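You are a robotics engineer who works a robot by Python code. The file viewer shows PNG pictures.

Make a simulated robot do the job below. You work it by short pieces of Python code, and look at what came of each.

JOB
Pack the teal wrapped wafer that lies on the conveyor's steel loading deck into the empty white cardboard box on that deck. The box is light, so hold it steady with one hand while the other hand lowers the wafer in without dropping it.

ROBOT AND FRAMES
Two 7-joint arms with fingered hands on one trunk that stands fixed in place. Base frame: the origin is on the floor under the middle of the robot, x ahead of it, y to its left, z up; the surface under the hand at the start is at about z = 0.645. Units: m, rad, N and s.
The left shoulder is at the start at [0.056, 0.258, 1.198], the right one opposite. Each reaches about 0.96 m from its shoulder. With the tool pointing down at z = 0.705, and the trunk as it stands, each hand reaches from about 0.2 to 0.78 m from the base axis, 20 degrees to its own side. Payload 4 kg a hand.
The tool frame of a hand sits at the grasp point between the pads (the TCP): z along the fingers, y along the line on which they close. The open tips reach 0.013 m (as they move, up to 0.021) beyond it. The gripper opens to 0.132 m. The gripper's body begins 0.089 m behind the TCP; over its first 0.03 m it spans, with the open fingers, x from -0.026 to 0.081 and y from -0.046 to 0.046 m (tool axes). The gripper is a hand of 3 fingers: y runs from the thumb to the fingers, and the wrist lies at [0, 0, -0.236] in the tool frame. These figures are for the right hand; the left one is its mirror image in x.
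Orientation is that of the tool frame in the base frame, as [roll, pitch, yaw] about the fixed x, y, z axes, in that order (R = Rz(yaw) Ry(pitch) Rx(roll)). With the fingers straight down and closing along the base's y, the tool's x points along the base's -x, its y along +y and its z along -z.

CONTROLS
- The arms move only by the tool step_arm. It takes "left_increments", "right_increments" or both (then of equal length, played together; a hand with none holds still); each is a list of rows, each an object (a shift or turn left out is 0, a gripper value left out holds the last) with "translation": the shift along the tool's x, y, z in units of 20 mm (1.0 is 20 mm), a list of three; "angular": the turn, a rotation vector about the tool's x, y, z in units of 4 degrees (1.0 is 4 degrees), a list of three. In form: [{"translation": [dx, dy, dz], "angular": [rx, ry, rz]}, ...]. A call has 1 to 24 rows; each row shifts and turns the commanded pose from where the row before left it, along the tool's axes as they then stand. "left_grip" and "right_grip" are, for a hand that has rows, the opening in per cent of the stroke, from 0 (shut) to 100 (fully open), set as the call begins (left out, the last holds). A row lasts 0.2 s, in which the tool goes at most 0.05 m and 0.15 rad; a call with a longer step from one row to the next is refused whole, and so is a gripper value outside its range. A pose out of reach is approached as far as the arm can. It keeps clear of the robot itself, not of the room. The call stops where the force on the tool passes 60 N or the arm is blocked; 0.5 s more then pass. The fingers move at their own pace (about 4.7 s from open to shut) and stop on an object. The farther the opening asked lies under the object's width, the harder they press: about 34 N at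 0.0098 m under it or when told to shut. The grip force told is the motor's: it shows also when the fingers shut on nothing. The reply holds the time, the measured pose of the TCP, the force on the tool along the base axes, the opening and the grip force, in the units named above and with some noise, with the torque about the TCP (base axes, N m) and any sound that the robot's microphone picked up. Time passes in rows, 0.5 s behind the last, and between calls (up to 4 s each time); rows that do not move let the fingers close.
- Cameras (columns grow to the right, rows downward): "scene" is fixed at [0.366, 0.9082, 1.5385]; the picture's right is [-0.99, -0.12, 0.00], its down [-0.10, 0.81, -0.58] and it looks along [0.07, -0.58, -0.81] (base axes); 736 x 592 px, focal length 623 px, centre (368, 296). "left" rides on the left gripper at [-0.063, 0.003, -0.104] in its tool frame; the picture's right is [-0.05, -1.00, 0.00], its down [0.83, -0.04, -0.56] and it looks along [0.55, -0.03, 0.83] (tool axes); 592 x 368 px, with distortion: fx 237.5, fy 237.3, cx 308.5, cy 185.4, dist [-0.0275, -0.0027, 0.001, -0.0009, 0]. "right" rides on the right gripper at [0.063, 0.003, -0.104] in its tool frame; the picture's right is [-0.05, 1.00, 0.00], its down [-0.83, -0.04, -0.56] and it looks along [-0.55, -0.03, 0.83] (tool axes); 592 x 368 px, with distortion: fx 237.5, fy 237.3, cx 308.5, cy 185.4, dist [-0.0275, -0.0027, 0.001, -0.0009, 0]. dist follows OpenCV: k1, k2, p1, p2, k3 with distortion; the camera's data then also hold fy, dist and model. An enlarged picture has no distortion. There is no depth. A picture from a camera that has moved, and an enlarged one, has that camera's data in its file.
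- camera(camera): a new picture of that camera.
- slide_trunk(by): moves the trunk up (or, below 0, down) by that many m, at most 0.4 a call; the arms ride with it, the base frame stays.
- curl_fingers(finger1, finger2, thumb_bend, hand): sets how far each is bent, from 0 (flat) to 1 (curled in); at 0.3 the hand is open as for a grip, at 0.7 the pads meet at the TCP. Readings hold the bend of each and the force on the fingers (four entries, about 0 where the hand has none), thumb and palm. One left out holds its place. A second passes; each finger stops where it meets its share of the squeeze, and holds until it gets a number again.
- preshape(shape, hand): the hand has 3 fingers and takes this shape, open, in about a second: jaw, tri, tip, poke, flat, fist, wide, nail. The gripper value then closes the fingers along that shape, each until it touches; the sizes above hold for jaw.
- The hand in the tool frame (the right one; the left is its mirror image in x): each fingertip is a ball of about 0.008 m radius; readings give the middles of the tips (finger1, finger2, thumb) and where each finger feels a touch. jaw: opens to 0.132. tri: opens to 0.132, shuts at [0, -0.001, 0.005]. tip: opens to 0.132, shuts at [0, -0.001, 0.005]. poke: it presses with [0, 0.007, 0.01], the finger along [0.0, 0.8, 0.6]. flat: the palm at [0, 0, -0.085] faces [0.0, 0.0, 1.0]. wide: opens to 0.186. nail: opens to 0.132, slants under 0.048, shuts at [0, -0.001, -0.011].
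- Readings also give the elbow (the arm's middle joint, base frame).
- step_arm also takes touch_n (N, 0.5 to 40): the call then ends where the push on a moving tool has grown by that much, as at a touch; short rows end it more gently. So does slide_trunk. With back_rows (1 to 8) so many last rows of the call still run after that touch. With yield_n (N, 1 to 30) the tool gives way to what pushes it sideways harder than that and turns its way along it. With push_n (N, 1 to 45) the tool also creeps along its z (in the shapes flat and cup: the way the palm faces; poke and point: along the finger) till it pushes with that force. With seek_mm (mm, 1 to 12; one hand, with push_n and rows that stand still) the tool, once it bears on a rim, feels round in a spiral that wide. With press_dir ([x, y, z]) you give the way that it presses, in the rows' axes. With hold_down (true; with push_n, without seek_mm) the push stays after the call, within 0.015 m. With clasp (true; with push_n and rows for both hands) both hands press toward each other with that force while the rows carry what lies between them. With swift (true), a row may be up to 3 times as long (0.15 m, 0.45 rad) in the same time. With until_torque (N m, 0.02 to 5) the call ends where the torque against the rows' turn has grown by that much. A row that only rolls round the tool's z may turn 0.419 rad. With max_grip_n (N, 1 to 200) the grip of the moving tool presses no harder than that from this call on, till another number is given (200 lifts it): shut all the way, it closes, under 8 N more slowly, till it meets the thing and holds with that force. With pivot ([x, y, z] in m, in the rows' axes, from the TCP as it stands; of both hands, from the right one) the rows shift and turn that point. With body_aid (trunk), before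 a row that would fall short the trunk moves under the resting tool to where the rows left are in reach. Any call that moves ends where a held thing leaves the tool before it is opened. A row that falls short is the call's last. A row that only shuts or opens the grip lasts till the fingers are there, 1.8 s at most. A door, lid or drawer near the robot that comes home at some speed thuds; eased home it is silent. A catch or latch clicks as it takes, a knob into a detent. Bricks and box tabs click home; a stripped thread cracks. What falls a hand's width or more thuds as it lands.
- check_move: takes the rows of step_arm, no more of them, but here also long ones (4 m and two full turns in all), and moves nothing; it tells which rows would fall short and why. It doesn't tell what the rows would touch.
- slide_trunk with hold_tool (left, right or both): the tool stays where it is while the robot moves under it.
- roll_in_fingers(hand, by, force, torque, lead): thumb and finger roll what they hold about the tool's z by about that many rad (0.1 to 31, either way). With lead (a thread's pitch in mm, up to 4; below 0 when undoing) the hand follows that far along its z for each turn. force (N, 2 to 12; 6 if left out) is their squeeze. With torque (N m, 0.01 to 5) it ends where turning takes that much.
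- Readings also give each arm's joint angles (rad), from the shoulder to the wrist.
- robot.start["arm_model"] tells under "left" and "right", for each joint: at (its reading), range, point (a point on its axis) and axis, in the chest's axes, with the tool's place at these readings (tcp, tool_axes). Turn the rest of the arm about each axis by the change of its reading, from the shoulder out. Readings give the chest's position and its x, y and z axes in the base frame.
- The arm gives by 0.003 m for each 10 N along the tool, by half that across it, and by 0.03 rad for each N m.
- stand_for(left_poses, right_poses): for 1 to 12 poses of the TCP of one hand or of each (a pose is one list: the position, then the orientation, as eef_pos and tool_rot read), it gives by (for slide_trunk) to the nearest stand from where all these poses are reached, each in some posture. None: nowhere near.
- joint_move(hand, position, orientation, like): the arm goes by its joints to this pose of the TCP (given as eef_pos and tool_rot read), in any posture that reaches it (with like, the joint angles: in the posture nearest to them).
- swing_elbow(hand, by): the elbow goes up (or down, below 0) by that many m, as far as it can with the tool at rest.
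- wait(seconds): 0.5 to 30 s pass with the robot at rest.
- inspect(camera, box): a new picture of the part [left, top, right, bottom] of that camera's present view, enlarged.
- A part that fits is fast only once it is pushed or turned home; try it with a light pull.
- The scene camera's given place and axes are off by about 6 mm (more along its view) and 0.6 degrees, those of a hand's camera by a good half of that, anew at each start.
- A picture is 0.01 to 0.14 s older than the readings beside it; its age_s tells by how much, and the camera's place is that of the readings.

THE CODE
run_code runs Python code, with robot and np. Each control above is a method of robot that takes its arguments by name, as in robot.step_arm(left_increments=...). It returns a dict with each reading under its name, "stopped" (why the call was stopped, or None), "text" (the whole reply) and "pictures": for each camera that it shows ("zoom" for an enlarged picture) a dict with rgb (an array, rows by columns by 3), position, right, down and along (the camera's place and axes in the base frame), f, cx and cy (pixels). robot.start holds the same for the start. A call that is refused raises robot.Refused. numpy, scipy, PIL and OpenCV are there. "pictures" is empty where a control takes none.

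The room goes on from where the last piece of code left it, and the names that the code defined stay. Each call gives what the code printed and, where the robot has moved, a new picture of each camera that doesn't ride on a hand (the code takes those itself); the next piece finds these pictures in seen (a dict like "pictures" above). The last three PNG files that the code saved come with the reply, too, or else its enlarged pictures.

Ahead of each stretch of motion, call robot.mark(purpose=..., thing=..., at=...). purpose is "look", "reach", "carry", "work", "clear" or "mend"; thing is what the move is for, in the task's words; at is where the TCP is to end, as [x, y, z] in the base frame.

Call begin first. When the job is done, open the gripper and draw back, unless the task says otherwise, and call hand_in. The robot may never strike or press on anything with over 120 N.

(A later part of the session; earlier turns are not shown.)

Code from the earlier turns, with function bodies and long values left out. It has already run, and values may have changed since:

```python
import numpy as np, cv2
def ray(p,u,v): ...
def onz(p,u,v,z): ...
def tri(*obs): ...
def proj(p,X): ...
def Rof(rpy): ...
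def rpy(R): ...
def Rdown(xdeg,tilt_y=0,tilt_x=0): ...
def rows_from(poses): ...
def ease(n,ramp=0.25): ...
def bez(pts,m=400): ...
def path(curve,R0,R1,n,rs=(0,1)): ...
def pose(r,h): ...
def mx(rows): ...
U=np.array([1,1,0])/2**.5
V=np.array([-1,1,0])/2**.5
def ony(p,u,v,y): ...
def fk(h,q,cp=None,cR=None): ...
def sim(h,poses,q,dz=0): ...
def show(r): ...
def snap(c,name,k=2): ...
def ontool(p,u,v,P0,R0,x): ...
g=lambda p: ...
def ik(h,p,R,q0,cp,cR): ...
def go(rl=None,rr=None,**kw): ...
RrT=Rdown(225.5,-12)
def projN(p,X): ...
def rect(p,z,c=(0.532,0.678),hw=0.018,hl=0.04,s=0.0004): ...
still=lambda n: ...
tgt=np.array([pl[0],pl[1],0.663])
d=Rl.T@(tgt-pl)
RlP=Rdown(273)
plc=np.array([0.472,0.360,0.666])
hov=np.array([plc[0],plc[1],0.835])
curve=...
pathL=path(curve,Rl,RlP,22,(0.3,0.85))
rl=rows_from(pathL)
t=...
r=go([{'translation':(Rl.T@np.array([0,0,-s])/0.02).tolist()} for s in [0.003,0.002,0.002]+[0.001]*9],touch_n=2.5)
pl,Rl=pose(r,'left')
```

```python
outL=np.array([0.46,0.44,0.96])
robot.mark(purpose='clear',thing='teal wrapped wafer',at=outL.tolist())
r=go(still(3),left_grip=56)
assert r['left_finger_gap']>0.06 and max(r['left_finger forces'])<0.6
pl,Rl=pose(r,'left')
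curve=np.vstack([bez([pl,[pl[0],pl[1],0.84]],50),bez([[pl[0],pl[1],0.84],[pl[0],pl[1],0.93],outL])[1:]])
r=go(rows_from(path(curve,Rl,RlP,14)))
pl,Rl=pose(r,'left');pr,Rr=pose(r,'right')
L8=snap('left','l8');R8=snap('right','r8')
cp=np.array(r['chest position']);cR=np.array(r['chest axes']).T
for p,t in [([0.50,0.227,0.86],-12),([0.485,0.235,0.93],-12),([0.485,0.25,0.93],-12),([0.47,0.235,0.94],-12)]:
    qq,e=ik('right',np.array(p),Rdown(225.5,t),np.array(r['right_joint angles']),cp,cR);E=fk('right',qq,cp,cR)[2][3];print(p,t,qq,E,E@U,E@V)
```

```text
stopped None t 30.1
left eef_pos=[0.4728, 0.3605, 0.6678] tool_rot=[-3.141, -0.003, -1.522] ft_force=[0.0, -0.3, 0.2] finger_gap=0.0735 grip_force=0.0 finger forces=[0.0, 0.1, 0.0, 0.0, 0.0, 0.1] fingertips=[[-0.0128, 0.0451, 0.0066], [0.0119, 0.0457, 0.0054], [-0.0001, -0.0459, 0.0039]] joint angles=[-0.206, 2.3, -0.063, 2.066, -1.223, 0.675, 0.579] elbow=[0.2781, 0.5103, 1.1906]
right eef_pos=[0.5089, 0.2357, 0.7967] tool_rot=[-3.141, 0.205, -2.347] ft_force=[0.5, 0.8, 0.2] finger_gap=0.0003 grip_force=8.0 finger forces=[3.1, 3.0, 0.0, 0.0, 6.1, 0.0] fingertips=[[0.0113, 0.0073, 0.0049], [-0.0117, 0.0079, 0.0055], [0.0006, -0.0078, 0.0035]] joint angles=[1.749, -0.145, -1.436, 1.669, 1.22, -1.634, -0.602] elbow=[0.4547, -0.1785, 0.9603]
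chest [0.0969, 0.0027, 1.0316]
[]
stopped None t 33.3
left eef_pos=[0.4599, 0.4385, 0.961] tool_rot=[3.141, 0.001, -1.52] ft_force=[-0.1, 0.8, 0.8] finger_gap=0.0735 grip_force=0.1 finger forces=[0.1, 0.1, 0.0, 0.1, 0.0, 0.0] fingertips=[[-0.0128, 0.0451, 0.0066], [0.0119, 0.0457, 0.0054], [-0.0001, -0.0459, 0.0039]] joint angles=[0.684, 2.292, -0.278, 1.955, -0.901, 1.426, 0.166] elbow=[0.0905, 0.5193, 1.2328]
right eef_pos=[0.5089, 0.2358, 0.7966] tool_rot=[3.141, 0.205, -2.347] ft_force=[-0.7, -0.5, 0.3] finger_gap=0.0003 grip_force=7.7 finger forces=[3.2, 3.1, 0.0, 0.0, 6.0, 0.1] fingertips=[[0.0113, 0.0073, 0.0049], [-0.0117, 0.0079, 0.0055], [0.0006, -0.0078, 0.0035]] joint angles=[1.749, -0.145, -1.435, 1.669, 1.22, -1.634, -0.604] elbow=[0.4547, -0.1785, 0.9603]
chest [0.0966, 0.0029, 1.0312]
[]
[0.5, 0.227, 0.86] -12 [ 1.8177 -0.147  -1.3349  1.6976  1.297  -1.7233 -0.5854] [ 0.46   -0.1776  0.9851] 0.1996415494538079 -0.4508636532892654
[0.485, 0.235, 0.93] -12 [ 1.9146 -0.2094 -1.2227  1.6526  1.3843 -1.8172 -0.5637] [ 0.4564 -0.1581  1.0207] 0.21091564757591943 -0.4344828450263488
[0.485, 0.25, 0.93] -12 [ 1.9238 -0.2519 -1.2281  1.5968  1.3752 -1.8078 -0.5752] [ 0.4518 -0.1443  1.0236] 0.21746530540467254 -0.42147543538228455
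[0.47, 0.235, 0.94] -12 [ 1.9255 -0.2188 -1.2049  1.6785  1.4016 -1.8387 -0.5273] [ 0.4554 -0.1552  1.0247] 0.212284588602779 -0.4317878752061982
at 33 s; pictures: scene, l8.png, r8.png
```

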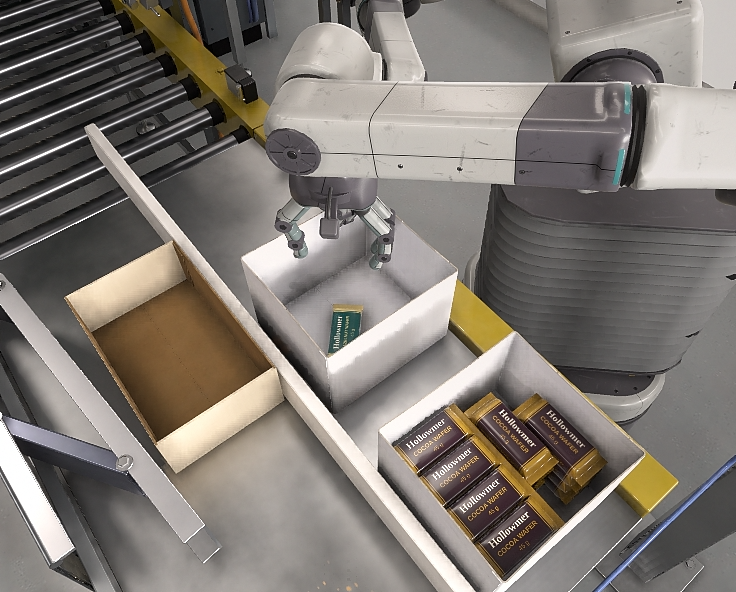

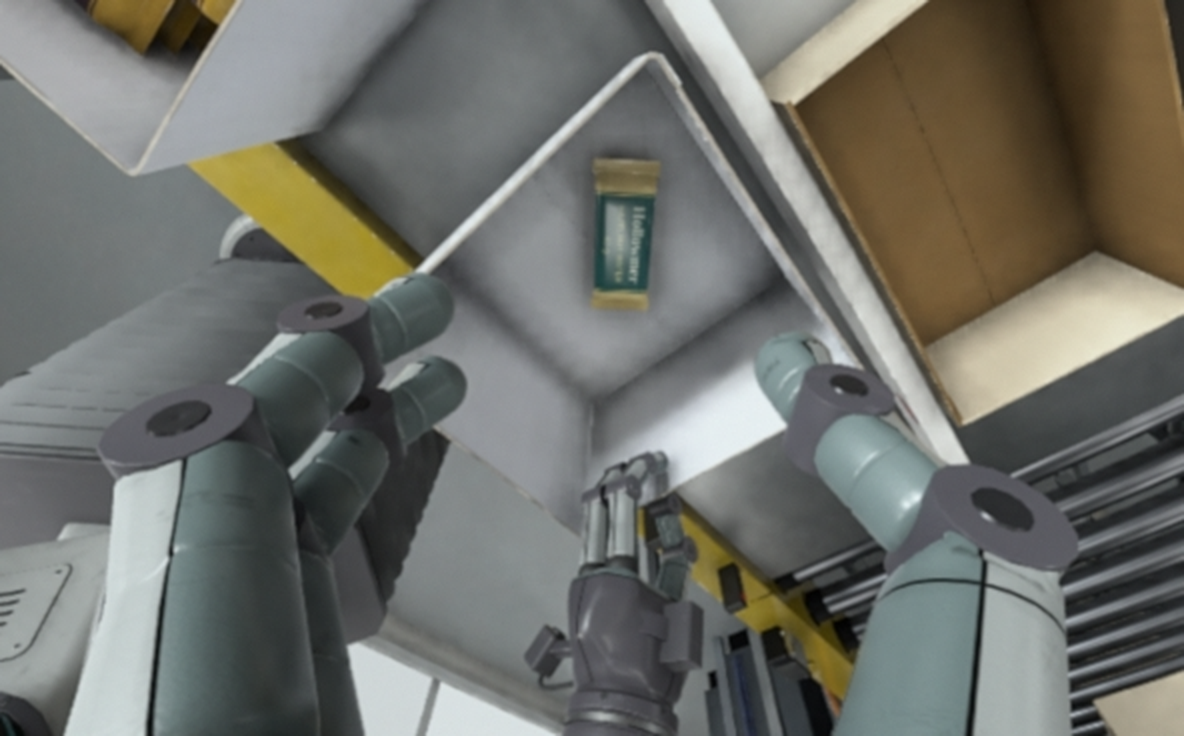

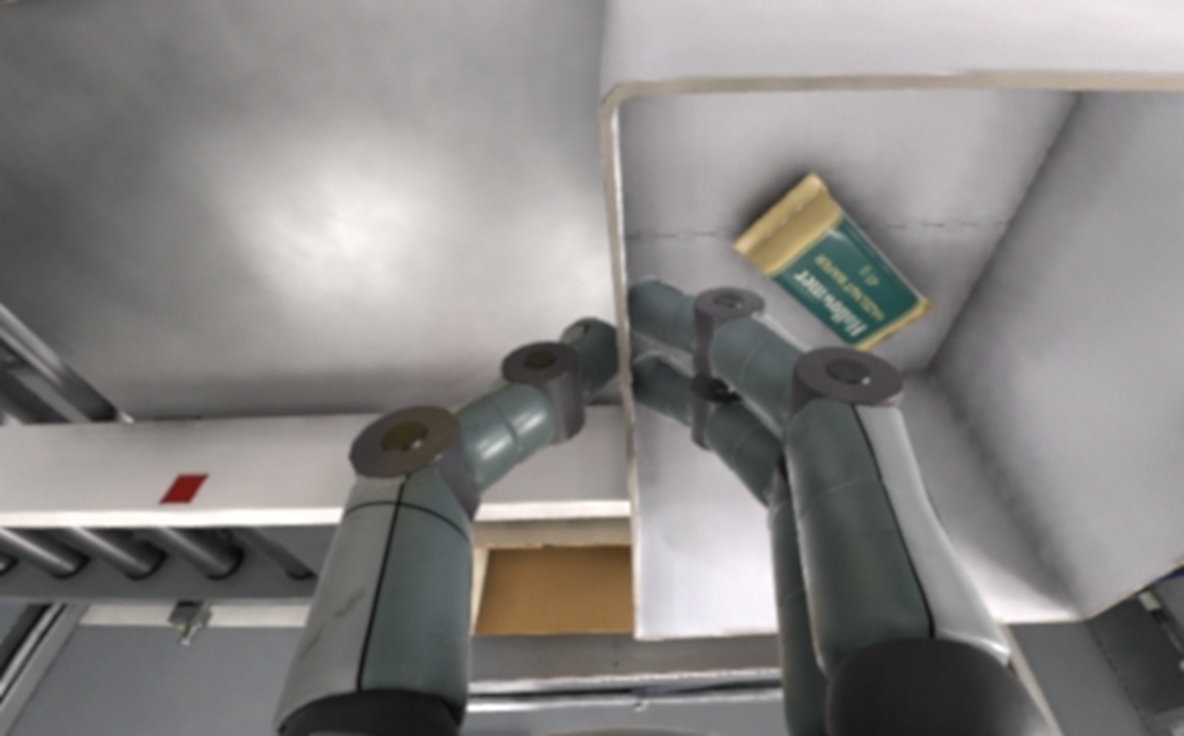

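```python
outR=np.array([0.478,0.232,0.945])
robot.mark(purpose='clear',thing='white cardboard box',at=outR.tolist())
r=go(None,still(2),right_grip=30)
assert r['right_finger_gap']>0.015 and max(r['right_finger forces'])<0.6
pr,Rr=pose(r,'right')
r=go(still(10),rows_from(path(bez([pr,pr+[-0.004,-0.004,0.08],outR]),Rr,RrT,10)),right_grip=100,left_grip=100)
S9=robot.camera(camera='scene')['pictures']['scene'];L9=snap('left','l9');R9=snap('right','r9')
```

```text
stopped None t 35.0
left eef_pos=[0.4599, 0.4382, 0.961] tool_rot=[3.141, 0.003, -1.52] ft_force=[-0.5, 0.4, 0.0] finger_gap=0.0735 grip_force=0.0 finger forces=[0.0, 0.1, 0.0, 0.0, 0.1, 0.1] fingertips=[[-0.0128, 0.0451, 0.0066], [0.0119, 0.0457, 0.0054], [-0.0001, -0.0459, 0.0039]] joint angles=[0.682, 2.292, -0.278, 1.957, -0.901, 1.424, 0.166] elbow=[0.0905, 0.5193, 1.2328]
right eef_pos=[0.5088, 0.2358, 0.7968] tool_rot=[3.141, 0.205, -2.347] ft_force=[0.3, -0.5, -0.3] finger_gap=0.0391 grip_force=0.2 finger forces=[0.0, 0.0, 0.0, 0.0, 0.0, 0.0] fingertips=[[0.0124, 0.028, 0.0051], [-0.0123, 0.0278, 0.0049], [0.0, -0.029, 0.0039]] joint angles=[1.749, -0.145, -1.435, 1.667, 1.22, -1.635, -0.604] elbow=[0.4547, -0.1785, 0.9603]
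chest [0.0965, 0.0029, 1.0312]
[]
stopped None t 37.5
left eef_pos=[0.459, 0.4403, 0.9614] tool_rot=[-3.14, 0.004, -1.514] ft_force=[-0.7, -0.1, 0.4] finger_gap=0.1304 grip_force=0.1 finger forces=[0.1, 0.0, 0.0, 0.0, 0.0, 0.0] fingertips=[[-0.0115, 0.0742, 0.0053], [0.0123, 0.074, 0.0054], [0.0002, -0.0743, 0.0039]] joint angles=[0.681, 2.293, -0.278, 1.957, -0.899, 1.422, 0.175] elbow=[0.0893, 0.5177, 1.2355]
right eef_pos=[0.4789, 0.2312, 0.9449] tool_rot=[3.141, 0.205, -2.35] ft_force=[-0.6, 0.0, -0.8] finger_gap=0.131 grip_force=0.0 finger forces=[0.0, 0.1, 0.0, 0.0, 0.1, 0.1] fingertips=[[0.0109, 0.0742, 0.0045], [-0.012, 0.0735, 0.0054], [0.0, -0.0751, 0.0042]] joint angles=[2.098, -0.152, -1.3, 1.674, 1.569, -1.696, -0.529] elbow=[0.4546, -0.1759, 1.08]
chest [0.0963, 0.0029, 1.0314]
[]
at 37 s; pictures: scene, l9.png, r9.png
```

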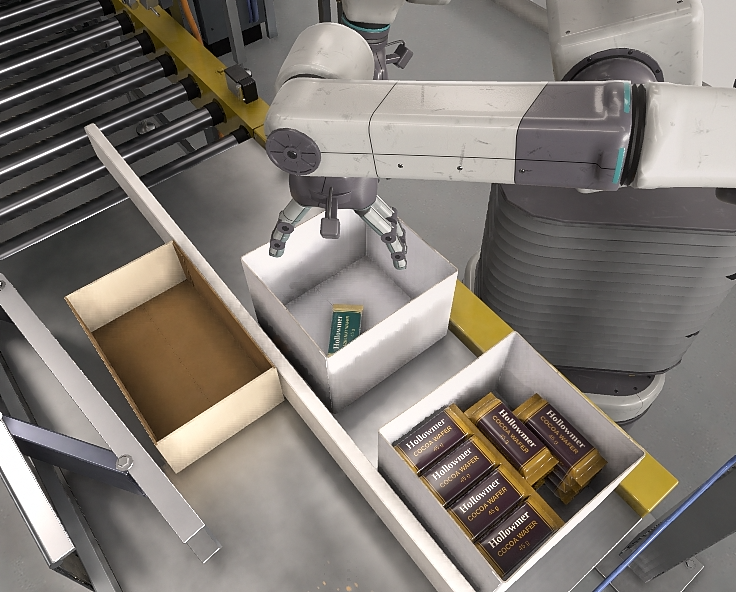

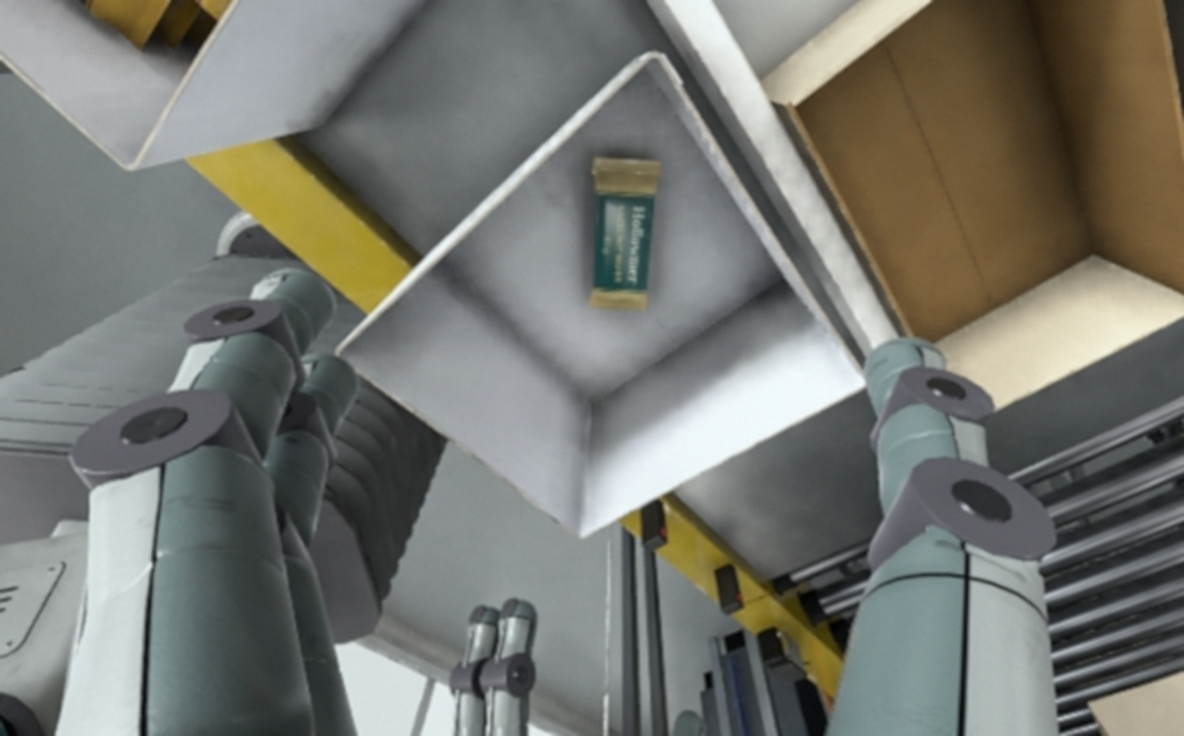

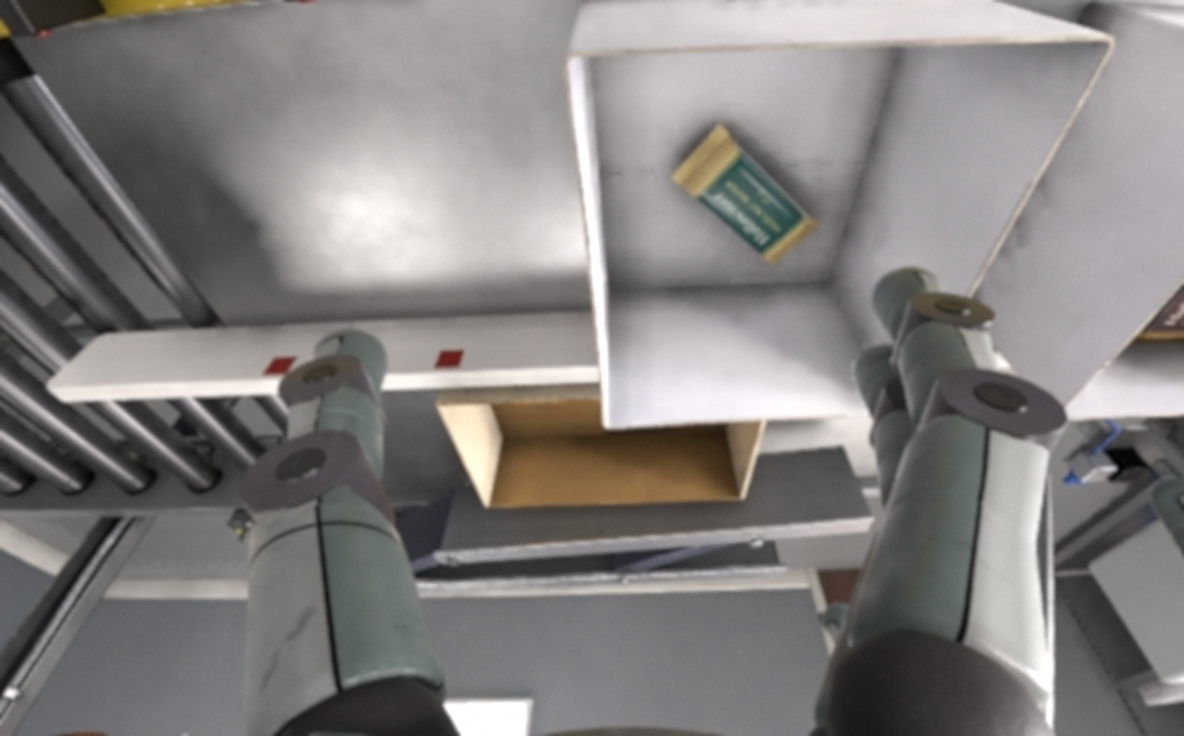

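Request:
hand_in()

```text
Handed in.
```

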